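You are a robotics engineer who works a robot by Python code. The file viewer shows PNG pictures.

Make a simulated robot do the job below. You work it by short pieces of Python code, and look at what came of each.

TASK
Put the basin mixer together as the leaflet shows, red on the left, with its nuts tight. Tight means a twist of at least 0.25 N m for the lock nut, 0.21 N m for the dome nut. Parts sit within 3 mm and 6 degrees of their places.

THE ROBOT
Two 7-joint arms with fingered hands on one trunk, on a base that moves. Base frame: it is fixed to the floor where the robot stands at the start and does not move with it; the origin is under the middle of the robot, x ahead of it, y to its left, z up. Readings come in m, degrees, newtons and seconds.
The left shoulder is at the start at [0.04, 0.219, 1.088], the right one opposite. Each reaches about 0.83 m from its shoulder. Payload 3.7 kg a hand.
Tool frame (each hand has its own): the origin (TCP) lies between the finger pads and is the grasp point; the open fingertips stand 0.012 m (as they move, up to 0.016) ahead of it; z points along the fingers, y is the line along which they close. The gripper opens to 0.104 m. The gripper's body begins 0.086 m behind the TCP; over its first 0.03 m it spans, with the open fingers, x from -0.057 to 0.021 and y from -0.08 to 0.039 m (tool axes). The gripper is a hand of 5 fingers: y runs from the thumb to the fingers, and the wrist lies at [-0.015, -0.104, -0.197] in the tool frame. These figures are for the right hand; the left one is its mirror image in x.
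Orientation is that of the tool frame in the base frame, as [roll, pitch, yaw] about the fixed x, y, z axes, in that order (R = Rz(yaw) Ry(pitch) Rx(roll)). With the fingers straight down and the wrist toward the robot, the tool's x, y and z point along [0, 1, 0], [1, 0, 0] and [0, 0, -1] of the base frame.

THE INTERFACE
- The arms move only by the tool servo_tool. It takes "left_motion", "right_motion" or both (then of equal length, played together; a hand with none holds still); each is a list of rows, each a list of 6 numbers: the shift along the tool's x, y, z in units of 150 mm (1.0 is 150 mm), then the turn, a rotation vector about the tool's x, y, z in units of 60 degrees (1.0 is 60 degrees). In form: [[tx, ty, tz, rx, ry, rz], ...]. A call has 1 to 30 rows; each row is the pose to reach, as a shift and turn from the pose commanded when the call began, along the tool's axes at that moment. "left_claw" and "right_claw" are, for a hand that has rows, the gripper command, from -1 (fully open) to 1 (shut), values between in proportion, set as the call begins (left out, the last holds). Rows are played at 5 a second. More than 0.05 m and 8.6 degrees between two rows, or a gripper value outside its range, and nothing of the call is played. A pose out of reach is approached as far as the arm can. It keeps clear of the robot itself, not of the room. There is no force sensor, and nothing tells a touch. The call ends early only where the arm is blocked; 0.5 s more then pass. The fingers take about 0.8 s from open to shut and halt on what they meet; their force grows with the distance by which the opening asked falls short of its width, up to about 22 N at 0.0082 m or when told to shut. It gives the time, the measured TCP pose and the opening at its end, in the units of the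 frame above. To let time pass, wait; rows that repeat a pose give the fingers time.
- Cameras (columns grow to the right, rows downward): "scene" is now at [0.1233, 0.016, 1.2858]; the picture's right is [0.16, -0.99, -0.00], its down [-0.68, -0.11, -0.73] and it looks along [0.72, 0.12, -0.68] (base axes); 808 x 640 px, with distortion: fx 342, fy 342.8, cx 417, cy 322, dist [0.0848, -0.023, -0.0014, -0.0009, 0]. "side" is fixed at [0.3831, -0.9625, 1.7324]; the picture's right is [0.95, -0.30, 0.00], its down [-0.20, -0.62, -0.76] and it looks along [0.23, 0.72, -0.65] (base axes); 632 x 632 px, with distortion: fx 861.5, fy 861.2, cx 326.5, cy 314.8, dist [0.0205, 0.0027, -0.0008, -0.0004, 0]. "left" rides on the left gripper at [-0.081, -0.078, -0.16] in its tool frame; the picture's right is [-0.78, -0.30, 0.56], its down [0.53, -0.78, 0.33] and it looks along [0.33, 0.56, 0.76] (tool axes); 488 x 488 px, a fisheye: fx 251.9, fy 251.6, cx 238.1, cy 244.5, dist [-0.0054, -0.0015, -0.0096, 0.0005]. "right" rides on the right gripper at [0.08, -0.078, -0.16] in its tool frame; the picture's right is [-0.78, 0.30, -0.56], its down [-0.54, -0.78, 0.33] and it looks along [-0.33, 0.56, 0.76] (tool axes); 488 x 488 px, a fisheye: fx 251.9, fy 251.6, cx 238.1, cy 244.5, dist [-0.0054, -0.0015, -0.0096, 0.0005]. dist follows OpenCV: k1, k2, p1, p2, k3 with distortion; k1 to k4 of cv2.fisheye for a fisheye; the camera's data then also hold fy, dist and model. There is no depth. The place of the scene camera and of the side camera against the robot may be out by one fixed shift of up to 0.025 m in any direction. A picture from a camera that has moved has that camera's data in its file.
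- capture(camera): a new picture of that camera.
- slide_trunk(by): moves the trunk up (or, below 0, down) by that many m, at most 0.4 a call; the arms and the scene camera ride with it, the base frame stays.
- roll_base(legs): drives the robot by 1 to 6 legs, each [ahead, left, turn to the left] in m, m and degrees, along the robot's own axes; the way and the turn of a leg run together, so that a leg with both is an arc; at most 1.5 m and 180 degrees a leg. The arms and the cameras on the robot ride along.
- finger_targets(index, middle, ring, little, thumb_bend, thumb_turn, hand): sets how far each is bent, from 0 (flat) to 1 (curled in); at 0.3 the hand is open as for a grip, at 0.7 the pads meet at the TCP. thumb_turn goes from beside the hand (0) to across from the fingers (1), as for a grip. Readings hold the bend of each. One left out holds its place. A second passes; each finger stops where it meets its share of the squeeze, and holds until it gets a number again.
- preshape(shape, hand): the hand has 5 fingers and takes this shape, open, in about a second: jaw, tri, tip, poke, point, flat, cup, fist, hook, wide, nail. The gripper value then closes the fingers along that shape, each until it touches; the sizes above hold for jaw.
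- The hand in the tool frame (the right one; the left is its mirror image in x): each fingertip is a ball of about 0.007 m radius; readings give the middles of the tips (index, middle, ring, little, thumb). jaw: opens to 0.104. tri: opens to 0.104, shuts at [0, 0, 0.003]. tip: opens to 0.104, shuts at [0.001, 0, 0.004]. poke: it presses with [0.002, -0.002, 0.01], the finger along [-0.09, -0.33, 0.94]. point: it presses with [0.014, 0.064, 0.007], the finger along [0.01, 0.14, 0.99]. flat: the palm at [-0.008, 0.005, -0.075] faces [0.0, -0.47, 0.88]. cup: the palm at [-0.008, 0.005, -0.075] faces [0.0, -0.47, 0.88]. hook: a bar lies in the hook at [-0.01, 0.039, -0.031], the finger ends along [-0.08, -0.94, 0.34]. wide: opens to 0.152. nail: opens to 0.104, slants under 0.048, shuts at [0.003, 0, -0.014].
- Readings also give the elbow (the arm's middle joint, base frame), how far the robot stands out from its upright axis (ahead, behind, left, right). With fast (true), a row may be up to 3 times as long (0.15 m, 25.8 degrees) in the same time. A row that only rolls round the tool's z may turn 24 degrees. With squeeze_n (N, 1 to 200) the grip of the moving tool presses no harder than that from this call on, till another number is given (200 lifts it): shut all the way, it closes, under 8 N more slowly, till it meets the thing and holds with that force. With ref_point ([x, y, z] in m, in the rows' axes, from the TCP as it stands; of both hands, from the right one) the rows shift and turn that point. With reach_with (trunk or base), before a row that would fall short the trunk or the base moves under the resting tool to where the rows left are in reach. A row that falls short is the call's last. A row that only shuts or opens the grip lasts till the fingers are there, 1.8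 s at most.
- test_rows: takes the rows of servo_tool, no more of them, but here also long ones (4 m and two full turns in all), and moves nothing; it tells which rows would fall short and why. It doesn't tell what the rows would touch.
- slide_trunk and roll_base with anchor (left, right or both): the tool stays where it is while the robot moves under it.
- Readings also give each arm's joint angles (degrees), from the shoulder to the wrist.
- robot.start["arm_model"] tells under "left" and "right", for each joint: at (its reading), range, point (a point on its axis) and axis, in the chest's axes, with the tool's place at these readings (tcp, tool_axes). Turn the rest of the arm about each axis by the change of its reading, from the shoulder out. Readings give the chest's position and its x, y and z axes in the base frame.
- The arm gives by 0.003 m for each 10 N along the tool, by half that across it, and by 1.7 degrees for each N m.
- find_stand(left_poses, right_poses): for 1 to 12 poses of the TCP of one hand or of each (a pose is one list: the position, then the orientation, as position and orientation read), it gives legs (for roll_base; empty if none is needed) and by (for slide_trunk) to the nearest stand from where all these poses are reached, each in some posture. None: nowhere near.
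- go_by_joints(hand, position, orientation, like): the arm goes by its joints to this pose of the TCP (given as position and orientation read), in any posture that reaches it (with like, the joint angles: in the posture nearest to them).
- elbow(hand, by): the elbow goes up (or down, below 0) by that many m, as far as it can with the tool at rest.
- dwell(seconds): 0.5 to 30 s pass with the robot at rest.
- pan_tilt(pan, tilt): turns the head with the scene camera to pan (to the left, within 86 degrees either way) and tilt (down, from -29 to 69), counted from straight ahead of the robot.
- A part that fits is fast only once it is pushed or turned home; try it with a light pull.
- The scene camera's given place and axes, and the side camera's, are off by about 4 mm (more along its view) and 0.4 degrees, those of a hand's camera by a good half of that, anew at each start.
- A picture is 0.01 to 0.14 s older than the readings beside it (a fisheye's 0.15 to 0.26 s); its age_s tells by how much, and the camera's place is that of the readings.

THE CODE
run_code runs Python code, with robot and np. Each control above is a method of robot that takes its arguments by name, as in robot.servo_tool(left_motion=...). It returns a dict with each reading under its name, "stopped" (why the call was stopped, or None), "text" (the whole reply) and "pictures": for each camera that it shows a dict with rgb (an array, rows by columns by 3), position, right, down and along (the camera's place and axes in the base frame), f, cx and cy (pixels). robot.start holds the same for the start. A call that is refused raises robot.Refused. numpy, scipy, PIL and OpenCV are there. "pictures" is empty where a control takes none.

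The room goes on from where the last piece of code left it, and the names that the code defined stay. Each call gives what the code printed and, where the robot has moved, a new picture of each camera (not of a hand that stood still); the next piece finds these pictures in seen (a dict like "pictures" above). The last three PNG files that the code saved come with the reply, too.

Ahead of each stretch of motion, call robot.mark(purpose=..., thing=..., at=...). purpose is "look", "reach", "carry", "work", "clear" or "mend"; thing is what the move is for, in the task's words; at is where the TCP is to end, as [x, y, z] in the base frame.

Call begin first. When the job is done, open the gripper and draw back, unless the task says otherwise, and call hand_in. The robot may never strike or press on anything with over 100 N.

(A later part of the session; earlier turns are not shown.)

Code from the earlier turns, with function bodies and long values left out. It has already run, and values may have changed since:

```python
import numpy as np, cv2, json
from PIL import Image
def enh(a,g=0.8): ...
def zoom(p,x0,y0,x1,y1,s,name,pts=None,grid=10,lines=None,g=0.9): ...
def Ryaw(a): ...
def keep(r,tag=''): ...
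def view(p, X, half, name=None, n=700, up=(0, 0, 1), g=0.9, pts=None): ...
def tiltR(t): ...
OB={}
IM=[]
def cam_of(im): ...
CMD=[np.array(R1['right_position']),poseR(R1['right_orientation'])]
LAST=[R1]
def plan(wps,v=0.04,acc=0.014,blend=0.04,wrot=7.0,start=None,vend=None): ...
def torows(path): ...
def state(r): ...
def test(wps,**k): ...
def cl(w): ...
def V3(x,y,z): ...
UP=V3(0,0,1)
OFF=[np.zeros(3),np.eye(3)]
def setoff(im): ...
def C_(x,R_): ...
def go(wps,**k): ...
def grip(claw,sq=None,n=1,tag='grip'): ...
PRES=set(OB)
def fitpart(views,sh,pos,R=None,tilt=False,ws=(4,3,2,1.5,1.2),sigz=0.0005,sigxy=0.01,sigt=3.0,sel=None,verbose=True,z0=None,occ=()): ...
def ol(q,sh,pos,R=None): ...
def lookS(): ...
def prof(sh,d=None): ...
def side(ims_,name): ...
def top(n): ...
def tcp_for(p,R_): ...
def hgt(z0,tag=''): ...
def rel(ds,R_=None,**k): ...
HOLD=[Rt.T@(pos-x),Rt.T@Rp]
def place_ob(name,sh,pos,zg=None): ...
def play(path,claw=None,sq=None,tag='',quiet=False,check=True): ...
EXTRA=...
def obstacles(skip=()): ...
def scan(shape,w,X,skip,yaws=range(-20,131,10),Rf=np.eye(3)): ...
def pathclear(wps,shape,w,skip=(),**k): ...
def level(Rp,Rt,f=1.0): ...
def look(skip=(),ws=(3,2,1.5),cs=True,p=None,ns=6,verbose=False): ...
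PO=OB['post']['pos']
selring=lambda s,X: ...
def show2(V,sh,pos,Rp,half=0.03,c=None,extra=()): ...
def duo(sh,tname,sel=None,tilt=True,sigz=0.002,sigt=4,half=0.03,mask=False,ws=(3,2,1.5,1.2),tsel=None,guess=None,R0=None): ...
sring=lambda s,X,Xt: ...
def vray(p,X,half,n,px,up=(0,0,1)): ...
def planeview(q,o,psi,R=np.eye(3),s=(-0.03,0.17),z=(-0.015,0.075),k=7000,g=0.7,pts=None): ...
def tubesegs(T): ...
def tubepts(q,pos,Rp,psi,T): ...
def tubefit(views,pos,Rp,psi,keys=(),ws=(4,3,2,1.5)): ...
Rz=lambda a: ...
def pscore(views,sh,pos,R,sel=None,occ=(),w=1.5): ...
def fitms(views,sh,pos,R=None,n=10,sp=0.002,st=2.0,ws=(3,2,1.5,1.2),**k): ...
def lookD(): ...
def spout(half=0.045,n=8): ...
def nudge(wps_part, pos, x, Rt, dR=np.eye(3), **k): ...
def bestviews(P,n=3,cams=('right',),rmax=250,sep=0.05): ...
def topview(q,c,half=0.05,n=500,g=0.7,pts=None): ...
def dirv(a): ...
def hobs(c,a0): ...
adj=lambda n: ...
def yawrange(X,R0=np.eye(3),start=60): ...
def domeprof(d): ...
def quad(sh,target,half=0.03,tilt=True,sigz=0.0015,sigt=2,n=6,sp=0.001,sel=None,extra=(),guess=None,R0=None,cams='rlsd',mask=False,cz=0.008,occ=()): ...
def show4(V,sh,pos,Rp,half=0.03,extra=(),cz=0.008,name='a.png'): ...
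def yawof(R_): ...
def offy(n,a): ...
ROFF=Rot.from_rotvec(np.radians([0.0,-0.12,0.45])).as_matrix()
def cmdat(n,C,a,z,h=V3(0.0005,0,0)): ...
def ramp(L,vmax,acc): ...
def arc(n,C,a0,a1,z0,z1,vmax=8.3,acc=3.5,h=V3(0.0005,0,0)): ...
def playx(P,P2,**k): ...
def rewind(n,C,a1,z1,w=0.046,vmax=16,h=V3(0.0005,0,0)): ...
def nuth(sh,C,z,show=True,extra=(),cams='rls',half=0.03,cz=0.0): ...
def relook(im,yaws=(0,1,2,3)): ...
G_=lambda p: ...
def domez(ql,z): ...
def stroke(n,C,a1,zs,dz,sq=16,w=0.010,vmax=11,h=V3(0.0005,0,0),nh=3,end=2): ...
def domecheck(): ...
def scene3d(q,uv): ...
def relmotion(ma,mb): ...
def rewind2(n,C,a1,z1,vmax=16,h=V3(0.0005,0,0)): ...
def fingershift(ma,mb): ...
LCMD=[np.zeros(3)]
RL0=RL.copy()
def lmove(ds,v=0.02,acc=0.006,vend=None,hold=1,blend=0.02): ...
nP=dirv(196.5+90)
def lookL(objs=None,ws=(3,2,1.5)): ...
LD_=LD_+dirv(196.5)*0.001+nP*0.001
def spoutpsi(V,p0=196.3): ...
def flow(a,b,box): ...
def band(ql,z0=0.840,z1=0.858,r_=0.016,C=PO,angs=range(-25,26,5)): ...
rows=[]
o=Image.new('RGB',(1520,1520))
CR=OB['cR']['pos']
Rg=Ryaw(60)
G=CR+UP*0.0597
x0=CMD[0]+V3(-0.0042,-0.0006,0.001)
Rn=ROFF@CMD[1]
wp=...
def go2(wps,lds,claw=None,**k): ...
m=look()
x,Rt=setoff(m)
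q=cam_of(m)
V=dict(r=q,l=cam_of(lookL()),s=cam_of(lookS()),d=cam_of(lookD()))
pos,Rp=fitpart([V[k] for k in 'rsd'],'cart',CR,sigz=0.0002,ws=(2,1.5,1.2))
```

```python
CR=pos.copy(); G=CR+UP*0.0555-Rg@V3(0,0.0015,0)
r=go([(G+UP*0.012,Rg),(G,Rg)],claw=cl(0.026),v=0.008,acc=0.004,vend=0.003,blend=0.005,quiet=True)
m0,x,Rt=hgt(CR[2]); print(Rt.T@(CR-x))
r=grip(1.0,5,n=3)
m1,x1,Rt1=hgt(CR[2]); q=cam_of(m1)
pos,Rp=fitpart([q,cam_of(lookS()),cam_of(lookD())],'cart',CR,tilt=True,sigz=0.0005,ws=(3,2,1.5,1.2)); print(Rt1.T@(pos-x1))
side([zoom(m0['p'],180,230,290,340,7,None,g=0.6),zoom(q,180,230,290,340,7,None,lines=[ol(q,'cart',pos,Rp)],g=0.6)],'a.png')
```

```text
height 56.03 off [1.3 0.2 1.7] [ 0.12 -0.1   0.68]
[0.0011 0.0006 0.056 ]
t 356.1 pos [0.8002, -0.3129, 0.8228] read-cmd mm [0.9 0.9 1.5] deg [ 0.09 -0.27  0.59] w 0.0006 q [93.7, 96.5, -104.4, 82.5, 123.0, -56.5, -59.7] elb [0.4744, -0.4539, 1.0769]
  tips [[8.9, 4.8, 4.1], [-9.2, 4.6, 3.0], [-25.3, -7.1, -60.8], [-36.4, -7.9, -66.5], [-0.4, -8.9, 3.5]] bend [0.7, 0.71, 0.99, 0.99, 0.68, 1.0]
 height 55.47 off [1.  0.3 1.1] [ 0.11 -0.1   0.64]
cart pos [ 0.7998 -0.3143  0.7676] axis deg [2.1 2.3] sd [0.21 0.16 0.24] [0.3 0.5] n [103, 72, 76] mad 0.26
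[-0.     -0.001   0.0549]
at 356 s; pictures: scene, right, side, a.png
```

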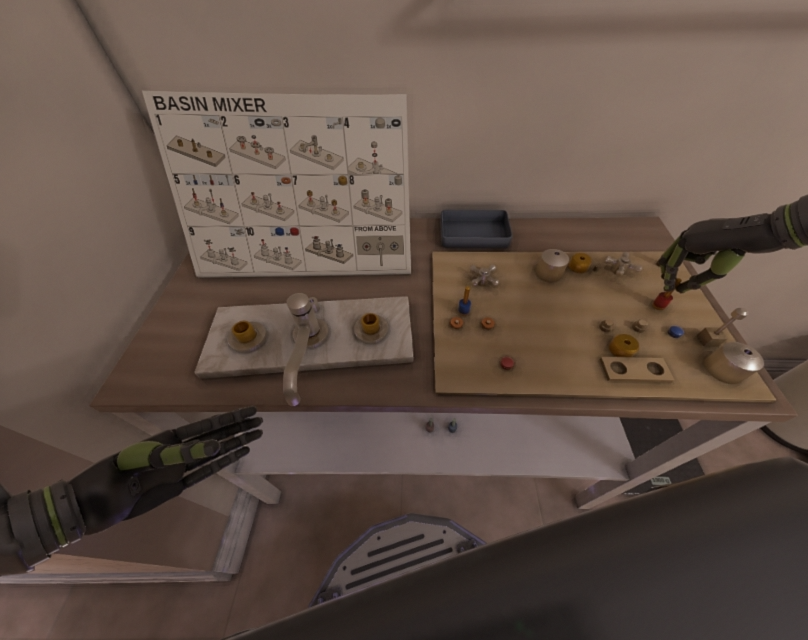

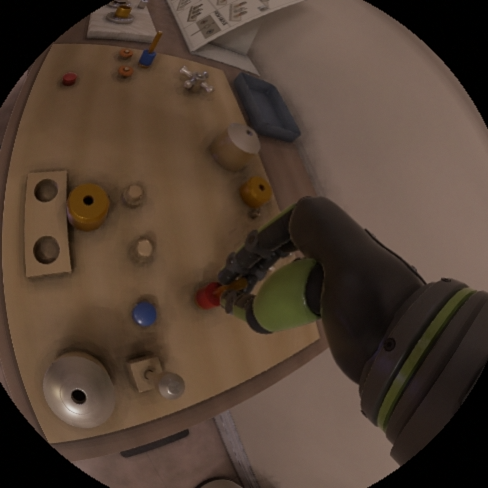

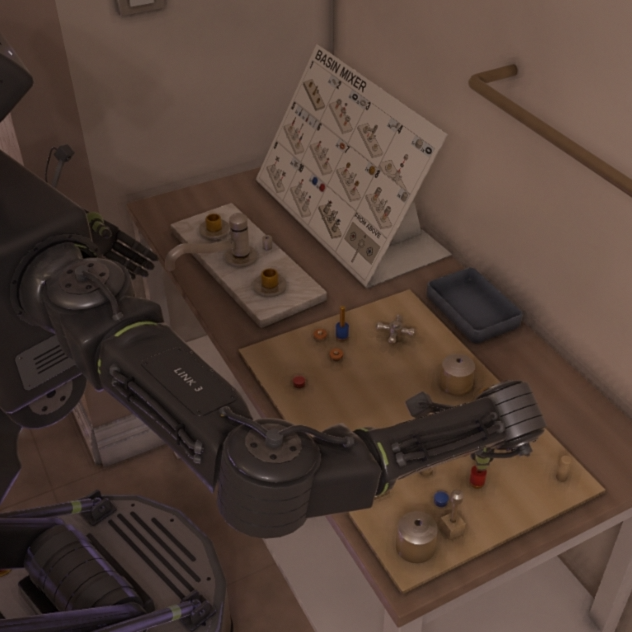

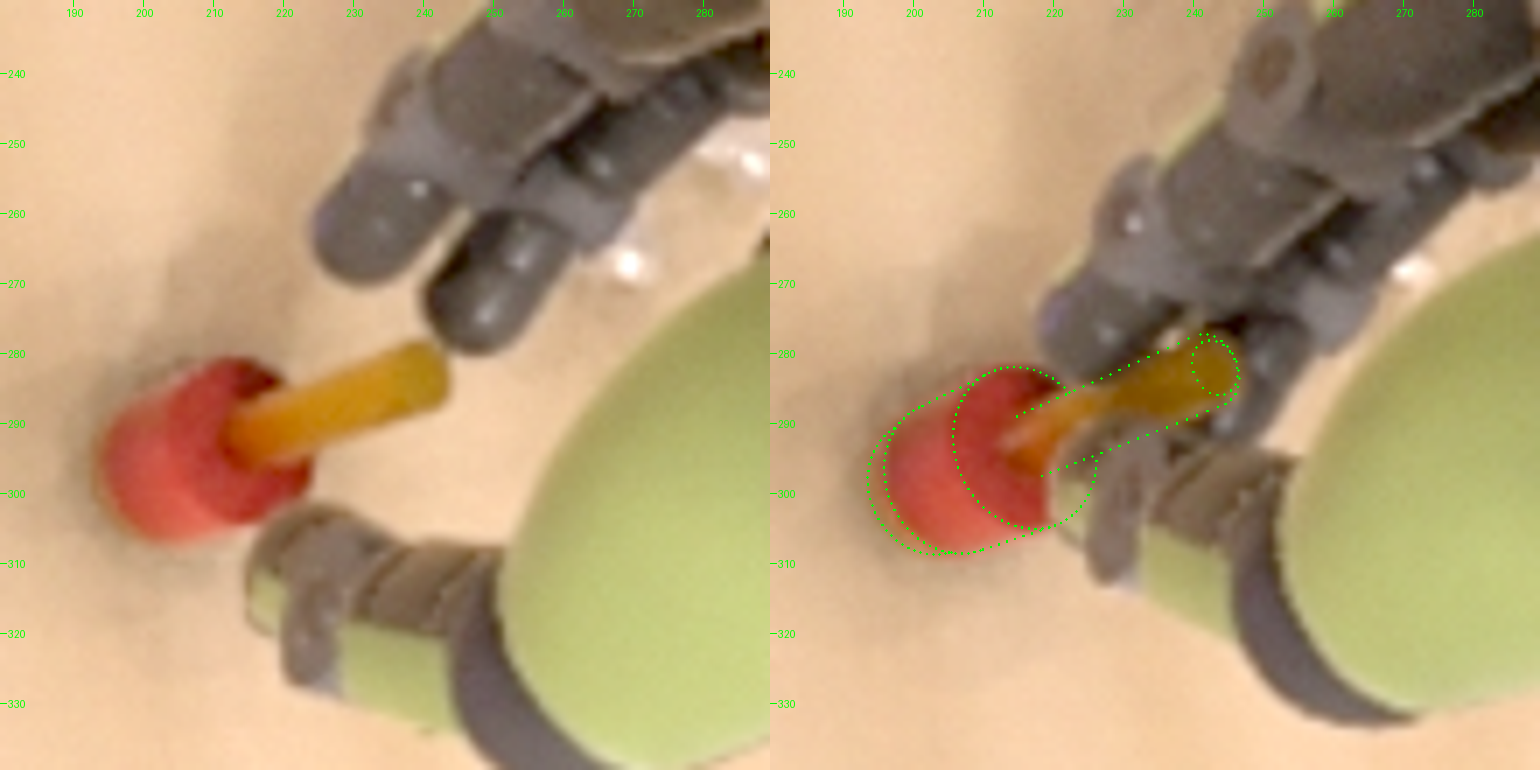

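```python
PRES.discard('cR')
robot.mark(purpose='carry',thing='red cartridge',at=[float(v) for v in OB['vL']['pos']+UP*0.06])
h=Rt1.T@(pos-x1)
r=rel([UP*0.014],v=0.006,acc=0.003)
m,x,Rt=hgt(CR[2]); setoff(m); q=cam_of(m)
pos,Rp=fitms([q,cam_of(lookS()),cam_of(lookD())],'cart',x+Rt@h,R=Rp,n=6,tilt=True,sigz=0.003,sigt=4); print(Rt.T@(pos-x))
zoom(q,180,230,290,340,7,'a.png',lines=[ol(q,'cart',pos,Rp)],g=0.6)
```

```text
t 357.7 pos [0.7994, -0.3134, 0.8367] read-cmd mm [0.1 0.4 1.4] deg [ 0.09 -0.27  0.59] w 0.0003 q [94.3, 97.0, -102.5, 82.9, 121.6, -58.6, -58.1] elb [0.4697, -0.4581, 1.0751]
  tips [[8.9, 4.8, 4.1], [-8.0, 4.1, 3.5], [-25.0, -4.6, -64.2], [-37.5, -6.4, -69.9], [-0.4, -8.9, 3.5]] bend [0.7, 0.71, 1.0, 1.0, 0.69, 1.0]
 height 68.09 off [ 1.  -0.2 -0.2] [ 0.12 -0.11  0.64]
vision tcp [ 0.8003 -0.314   0.8351] off mm [ 1.  -0.2 -0.2] deg [ 0.12 -0.11  0.64]
  score 176 [ 0.7999 -0.3165  0.7801] [1.5 4. ]
  score 176 [ 0.7998 -0.3165  0.7801] [1.6 4. ]
  score 176 [ 0.7998 -0.3165  0.7801] [1.7 4.1]
[-0.0009 -0.0024  0.055 ]
at 358 s; pictures: scene, right, side, a.png
```

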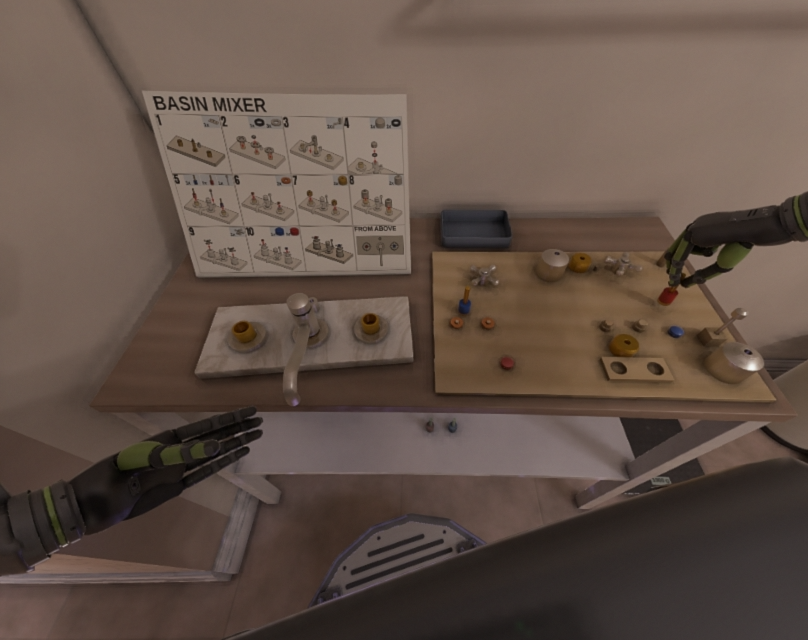

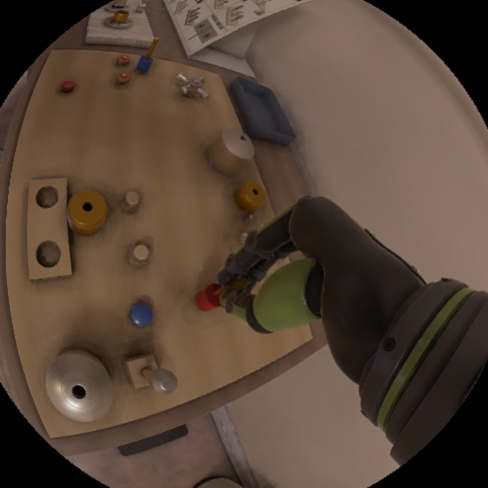

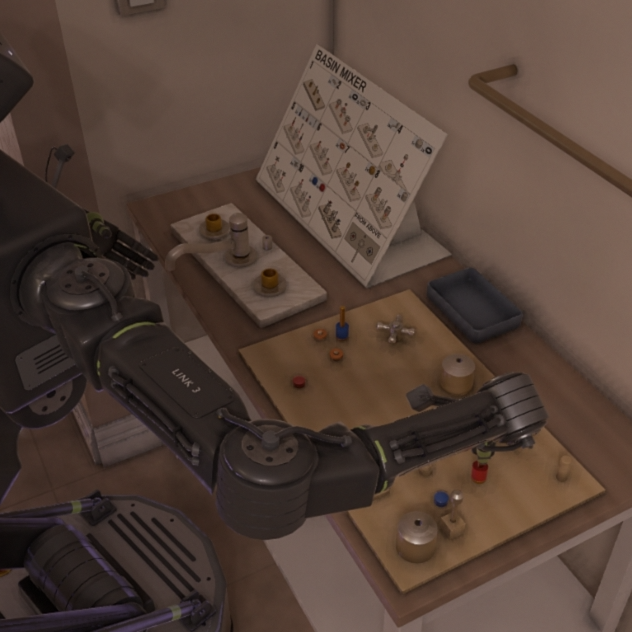

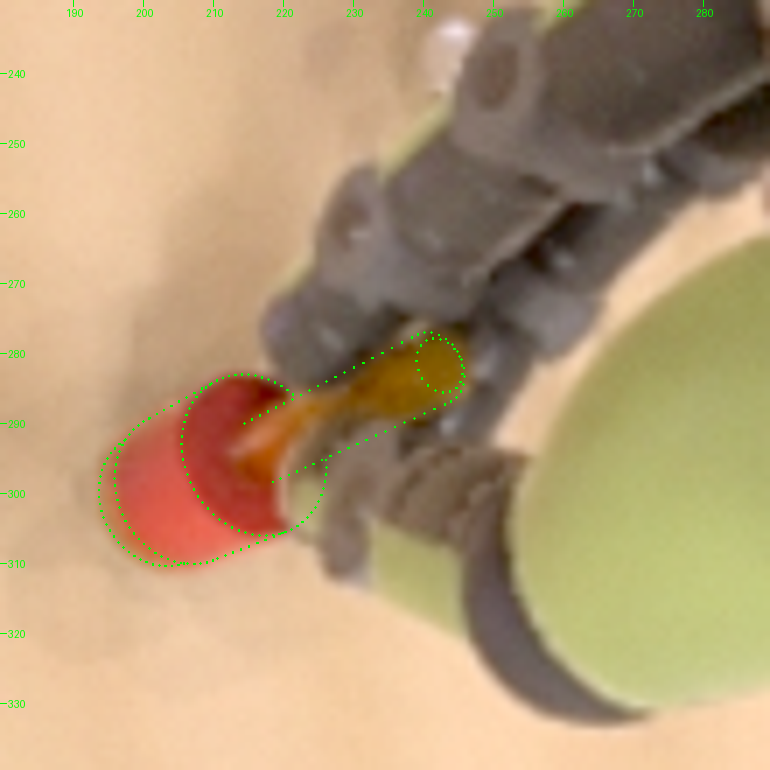

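```python
HOLD[:]=[Rt.T@(pos-x),Rt.T@Rp]
def upright(a): R_=Ryaw(a); return level(R_@HOLD[1],R_)
Rh=upright(70); T=top('vL')
x0=CMD[0]+OFF[0]; Rn=OFF[1]@CMD[1]
wp=[(x0+V3(-0.003,0.008,0.065),Rn),(V3(0.70,0.0,0.935),upright(65)),(V3(0.615,0.26,0.953),Rh),(V3(0.577,0.372,0.945),Rh),(tcp_for(T+UP*0.008,Rh)+adj('vL'),Rh)]
path=plan([C_(*w_) for w_ in wp],v=0.008,acc=0.008)
def partclear(wps,r_,skip=(),**k):
    best=(99,'')
    for p,R_ in plan([C_(*w_) for w_ in wps],v=0.006,acc=0.006,blend=k.get('blend',0.04)):
        b=p+OFF[0]+OFF[1]@R_@HOLD[0]
        for n,c,rad,zt in obstacles(skip):
            dr=np.linalg.norm(b[:2]-c)-rad-r_; dz=b[2]-zt; d=np.hypot(dr,dz) if dr>0 and dz>0 else max(dr,dz); best=min(best,(round(float(d)*1e3,1),n))
    print('part clearance',best)
partclear(wp,0.011,skip=('vL','fL'))
r=go(wp,v=0.03,acc=0.005)
pos,Rp,x,Rt,V=quad('cart',T,half=0.04,extra=['vL'],cz=0.015,sigt=4,mask=True)
```

```text
part clearance (24.4, 'domeP')
t 365.9 pos [0.5735, 0.3734, 0.8726] read-cmd mm [-5.8 -2.8  2. ] deg [0.21 0.07 0.21] w 0.0003 q [93.6, 4.5, -97.2, 87.7, 62.4, -53.3, 53.0] elb [0.6288, -0.0256, 1.0953]
  tips [[8.5, 3.8, 5.1], [-9.2, 3.8, 2.5], [-25.0, -4.6, -62.5], [-35.7, -5.7, -66.8], [-1.3, -7.9, 3.0]] bend [0.68, 0.71, 1.0, 1.0, 0.7, 1.0]
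vision tcp [0.5735 0.375  0.873 ] off mm [-5.7 -1.2  2.4] deg [0.16 0.11 0.38]
  score 180 [0.5745 0.3791 0.8177] [ 0.5 -0.8]
  score 180 [0.5745 0.3791 0.8177] [ 0.5 -0.8]
  score 180 [0.5744 0.3792 0.8177] [ 1.1 -1.1]
in tool [-0.4  0.1 55.5] part-target mm [-0.64  2.13  8.57] by hand [-1.04 -0.38  8.9 ]
at 366 s; pictures: scene, right, side, a.png
```

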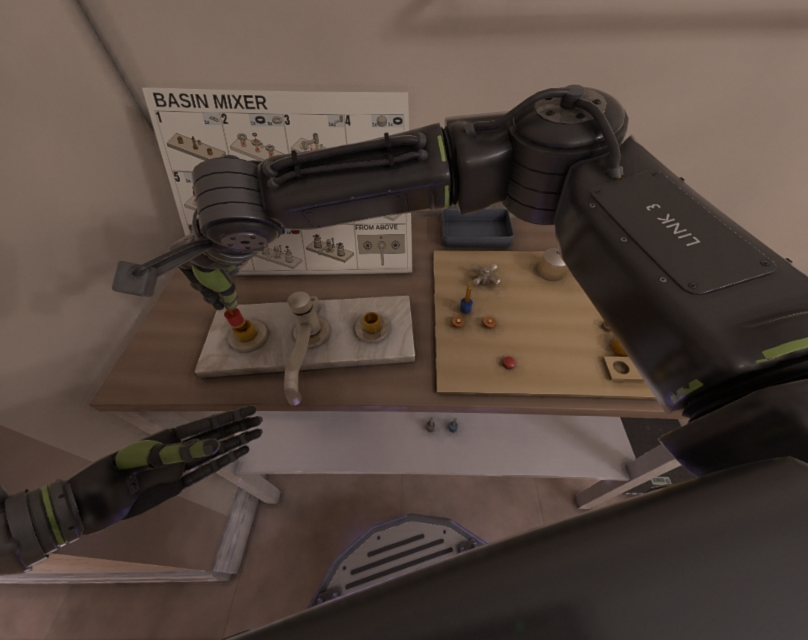

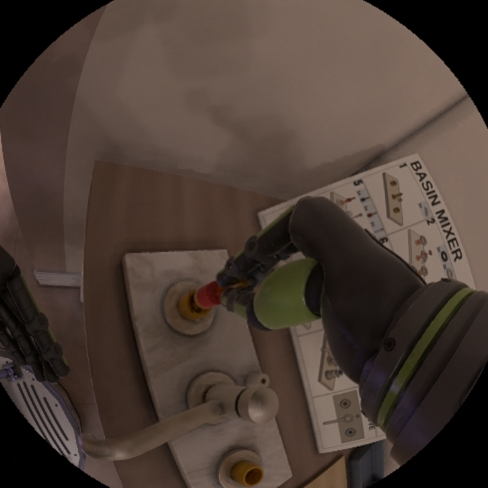

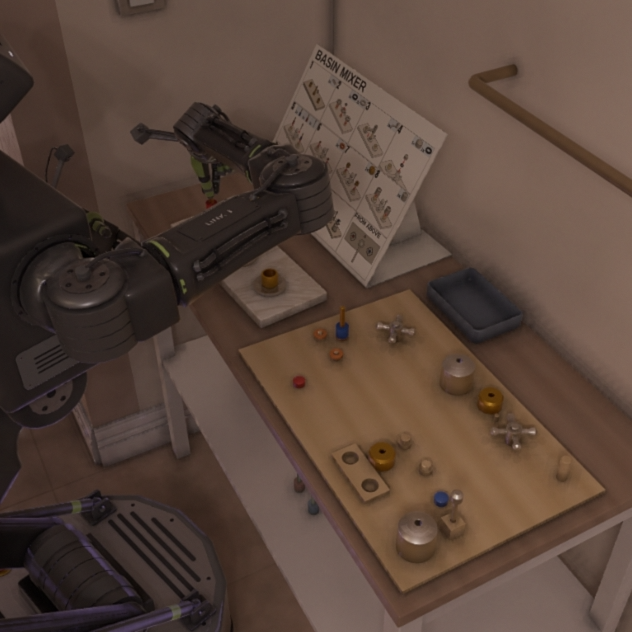

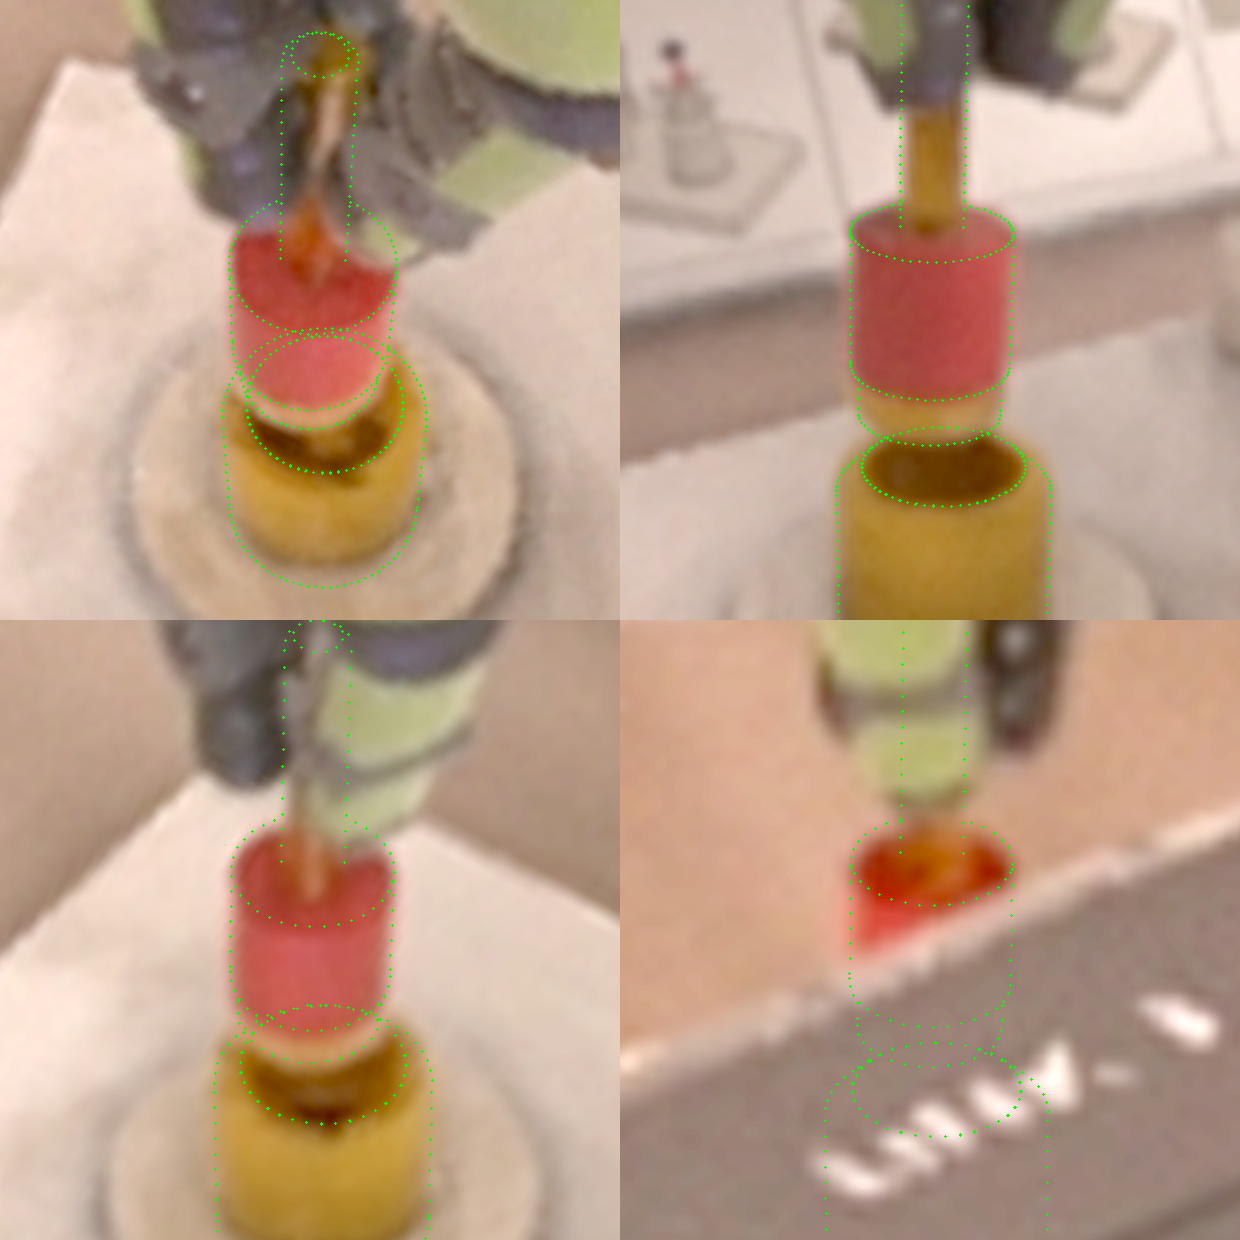

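```python
HOLD[:]=[Rt.T@(pos-x),Rt.T@Rp]
r=nudge([T+UP*0.004,T-UP*0.005],pos,x,Rt,level(Rp,np.eye(3),0.8),v=0.004,acc=0.002,blend=0.003,quiet=True)
pos,Rp,x,Rt,V=quad('cart',T,half=0.04,extra=['vL'],cz=0.015,sigt=3,mask=True,cams='rls',occ=[('valve',OB['vL']['pos'])])
```

```text
vision tcp [0.5744 0.3736 0.8581] off mm [-5.1 -1.1  0.9] deg [-0.03 -0.08  0.48]
  score 125 [0.5762 0.3768 0.8027] [-0.9  0.3]
  score 124 [0.5763 0.3771 0.8026] [-0.8 -0.6]
  score 123 [0.5763 0.377  0.8026] [-1.  -0.4]
in tool [-0.7  0.1 55.5] part-target mm [ 1.05 -0.19 -6.47] by hand [ 0.79 -0.08 -6.47]
at 368 s; pictures: scene, right, side, a.png
```

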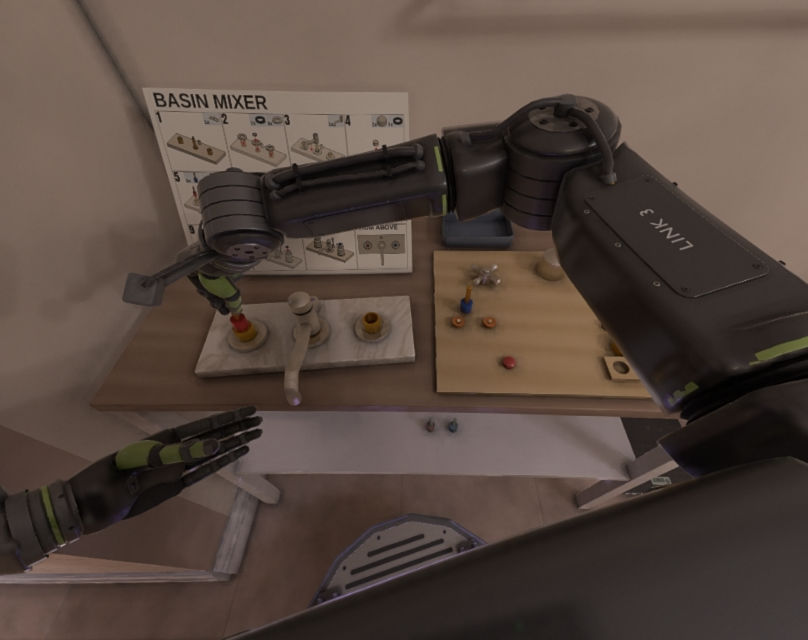

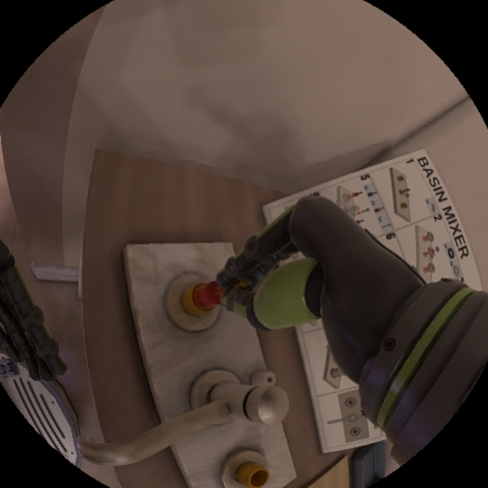

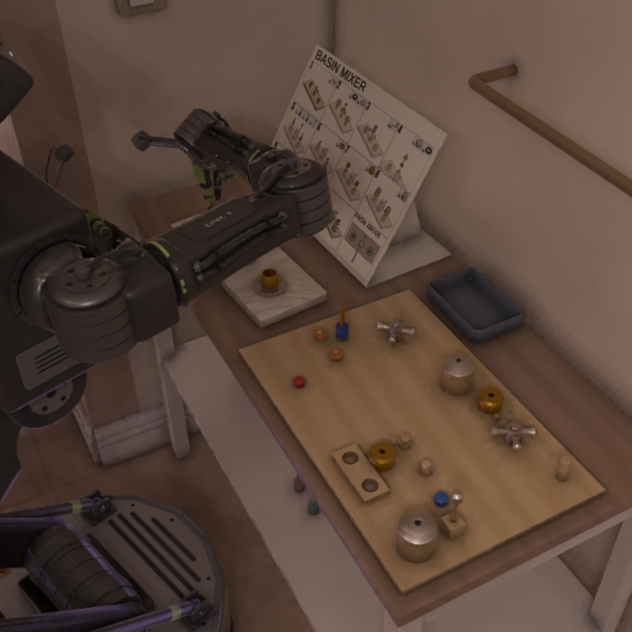

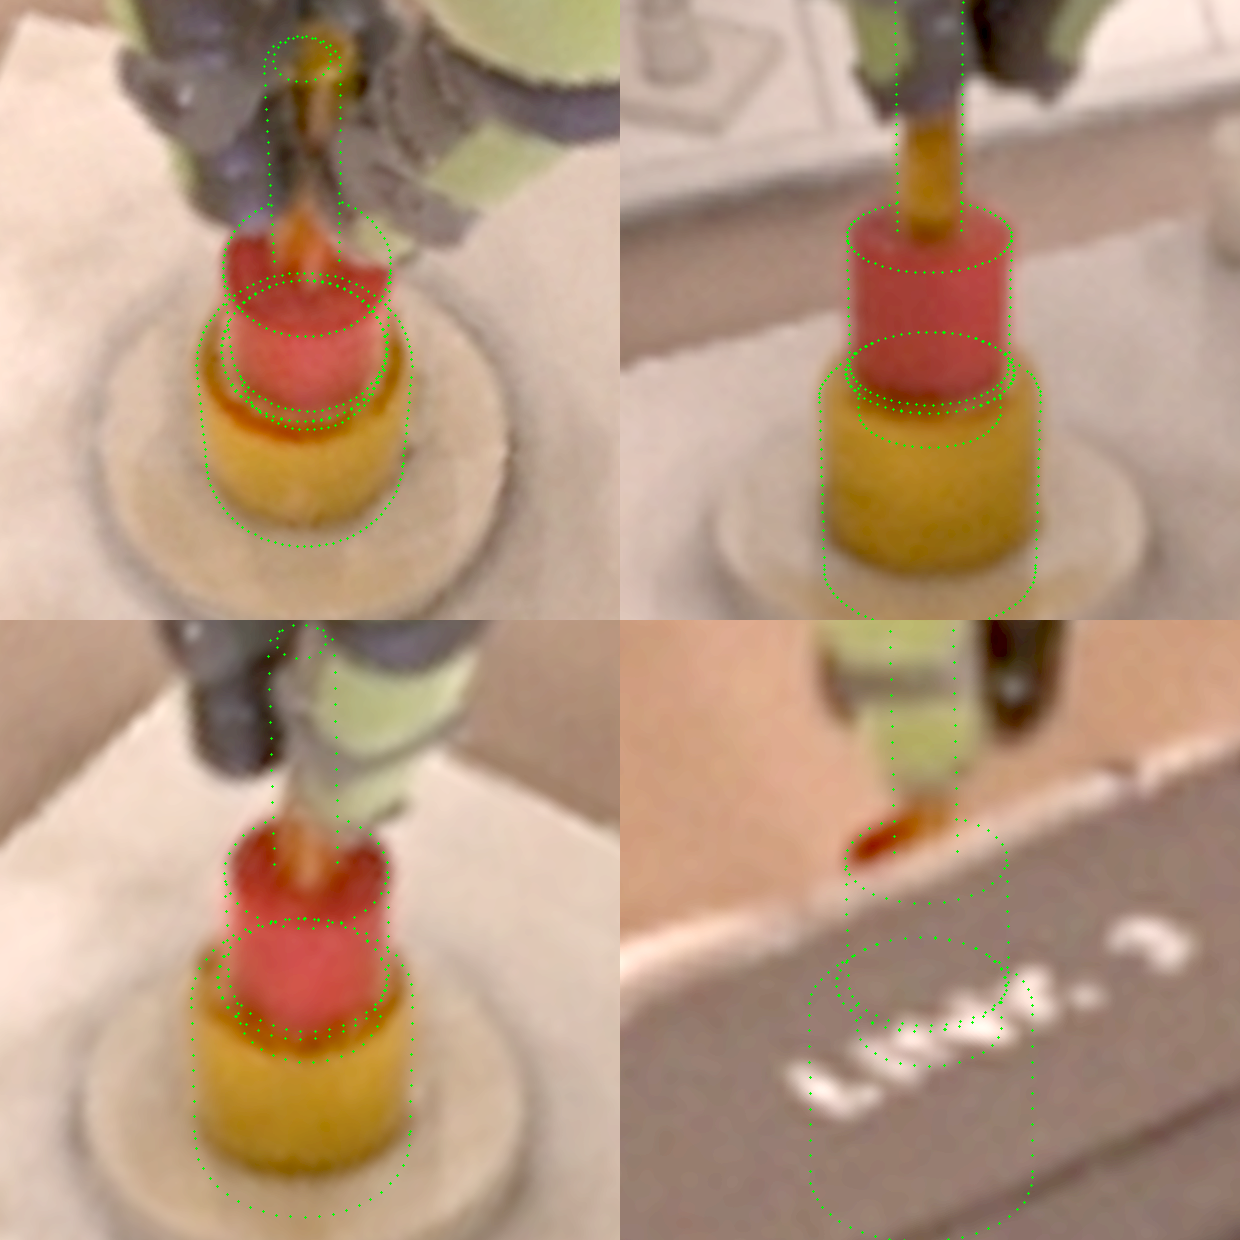

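```python
HOLD[:]=[Rt.T@(pos-x),Rt.T@Rp]; VL=OB['vL']['pos']; VR=OB['vR']['pos']
c=V3(-0.0007,0.0001,0)
r=rel([c-UP*0.002,c-UP*0.021],v=0.004,acc=0.002,vend=0.0015,blend=0.002)
stop=lambda s,X: X[:,2]>0.0255
pos,Rp,x,Rt,V=quad('cart',T,half=0.035,extra=['vL'],cz=0.03,sigt=1.5,sigz=0.004,mask=True,cams='rls',sel=stop,sp=0.002,n=10)
```

```text
t 369.7 pos [0.5735, 0.3735, 0.8417] read-cmd mm [-5.3 -1.3  5.6] deg [ 0.2  -0.21  0.22] w 0.0003 q [90.4, 3.8, -99.1, 86.9, 58.3, -52.3, 54.2] elb [0.6279, -0.0192, 1.0777]
  tips [[8.6, 1.1, 2.9], [-8.9, 2.1, 3.2], [-25.0, -4.8, -62.9], [-35.8, -5.9, -67.7], [0.5, -5.6, 2.6]] bend [0.71, 0.71, 1.0, 1.0, 0.71, 1.0]
vision tcp [0.5734 0.3739 0.8398] off mm [-5.4 -1.   3.7] deg [ 0.19 -0.14  0.39]
  score 62 [0.571  0.3785 0.7845] [-0.5  0.2]
  score 61 [0.5711 0.378  0.7847] [-1.   1.1]
  score 59 [0.5755 0.3769 0.781 ] [0.9 0.2]
in tool [ 3.7 -0.2 55.4] part-target mm [ -4.15   1.55 -24.69] by hand [  0.1    0.27 -24.74]
at 370 s; pictures: scene, right, side, a.png
```

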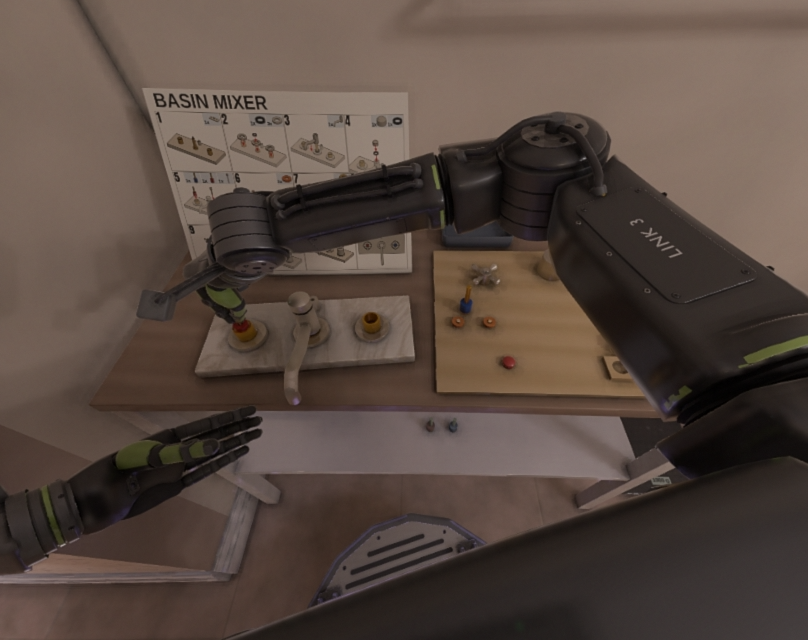

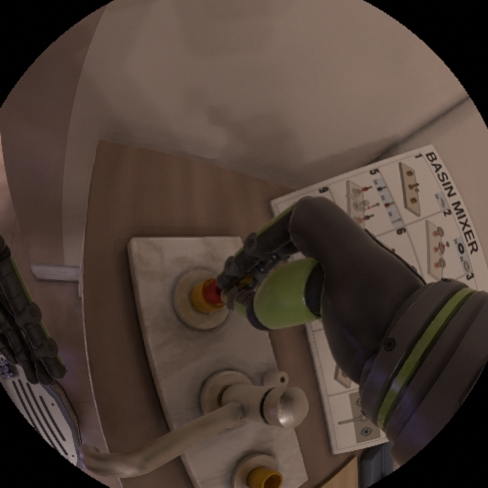

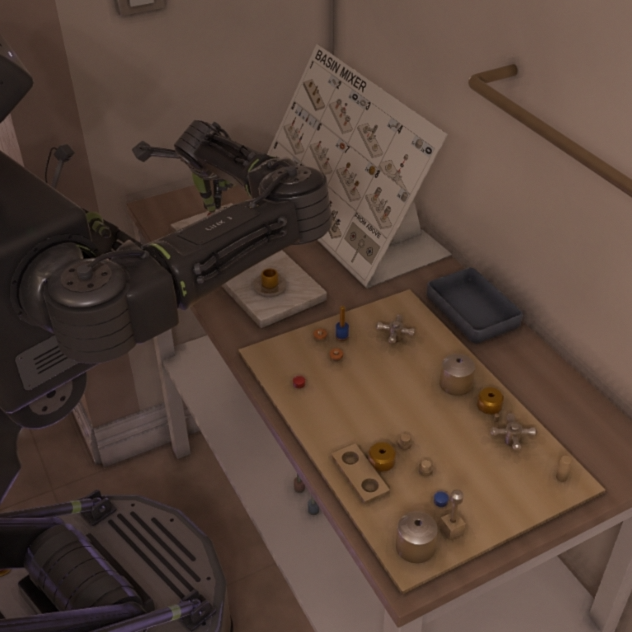

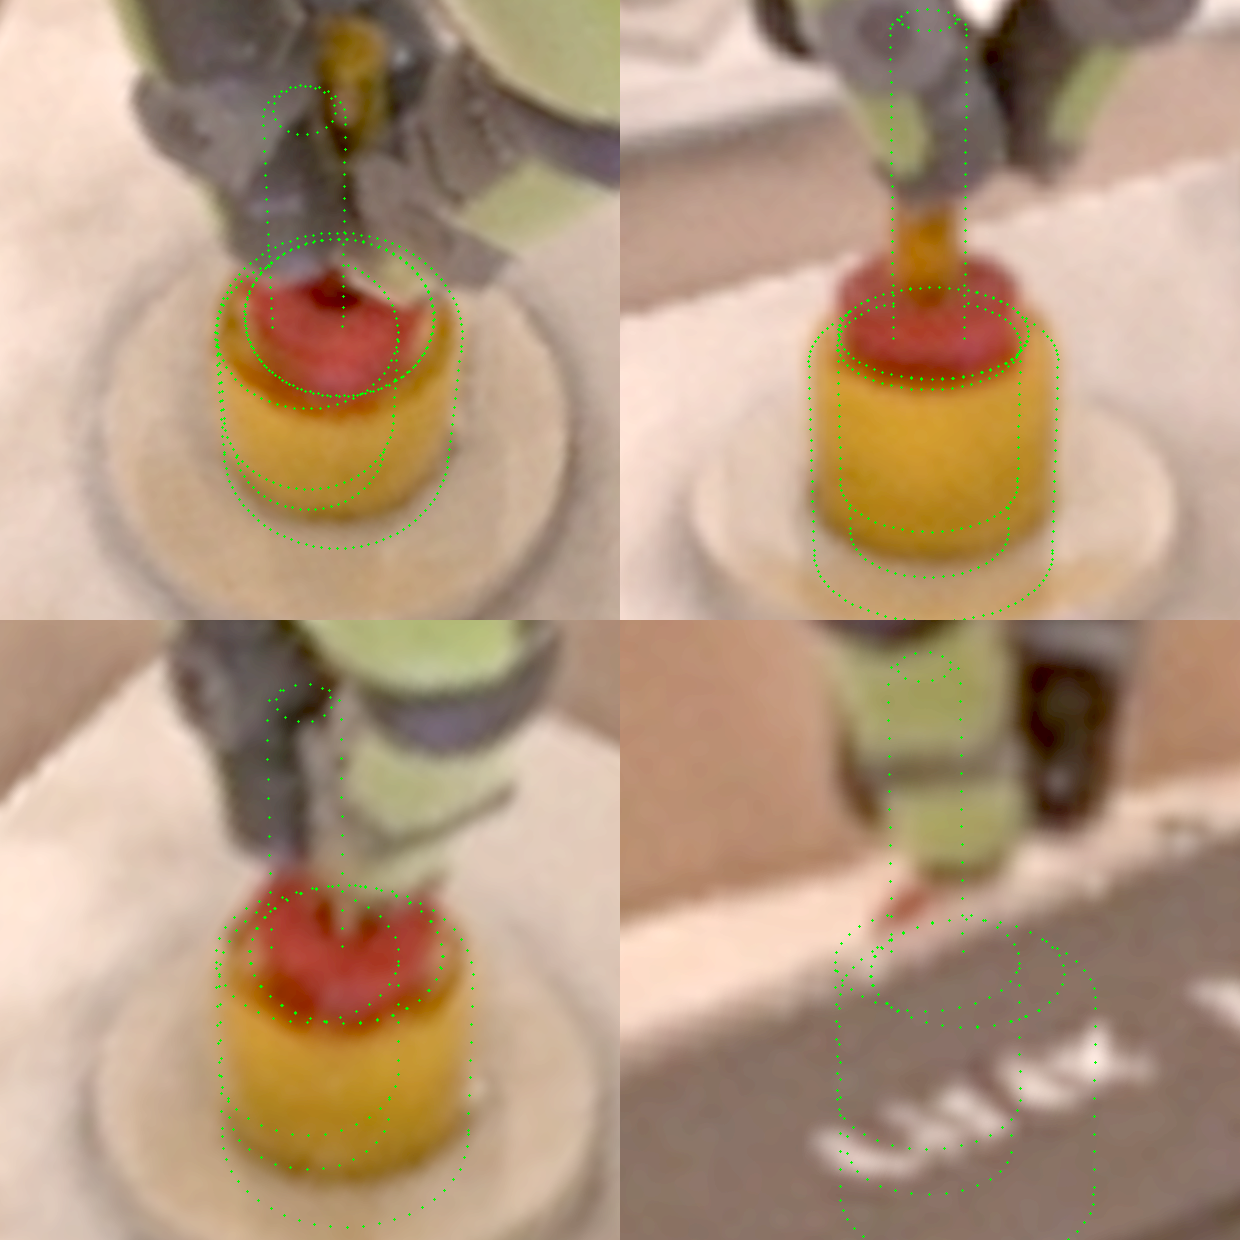

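```python
robot.mark(purpose='clear',thing='red cartridge',at=[float(v) for v in x+UP*0.04])
p0=CMD[0].copy()
r=play([(p0+UP*d,CMD[1]) for d in (0.0015,0.003,0.008,0.018,0.03,0.038,0.04,0.04)],claw=cl(0.030),quiet=True)
pos,Rp,x,Rt,V=quad('cart',T,half=0.035,extra=['vL'],cz=0.035,sigt=1.5,sigz=0.004,mask=True,cams='rls',sel=stop,sp=0.001,n=6,guess=V3(VL[0],VL[1],0.7885),R0=np.eye(3))
ims=[]
for i in (76,228,118):
    P=(VR if i!=118 else VL); q=cam_of(IM[i]); t=np.linspace(0,2*np.pi,60); circ=lambda z:P+np.c_[0.011*np.cos(t),0.011*np.sin(t),0*t+z]
    ims.append(view(q,P+UP*0.022,0.022,None,500,g=0.5,pts=np.vstack([circ(0.0306),circ(pos[2]-VL[2])])))
side(ims,'b.png')
```

```text
vision tcp [0.5755 0.3739 0.8761] off mm [-3.4 -0.9 -0. ] deg [ 0.03 -0.21  0.32]
  score 135 [0.5743 0.3765 0.7892] [0.5 0.2]
  score 135 [0.5741 0.3765 0.7892] [0.6 0.1]
  score 135 [0.5742 0.3766 0.7892] [0.5 0.1]
in tool [ 2.1 -3.6 86.9] part-target mm [ -0.91  -0.44 -19.96] by hand [  0.     0.   -20.66]
at 372 s; pictures: scene, right, side, a.png, b.png
```

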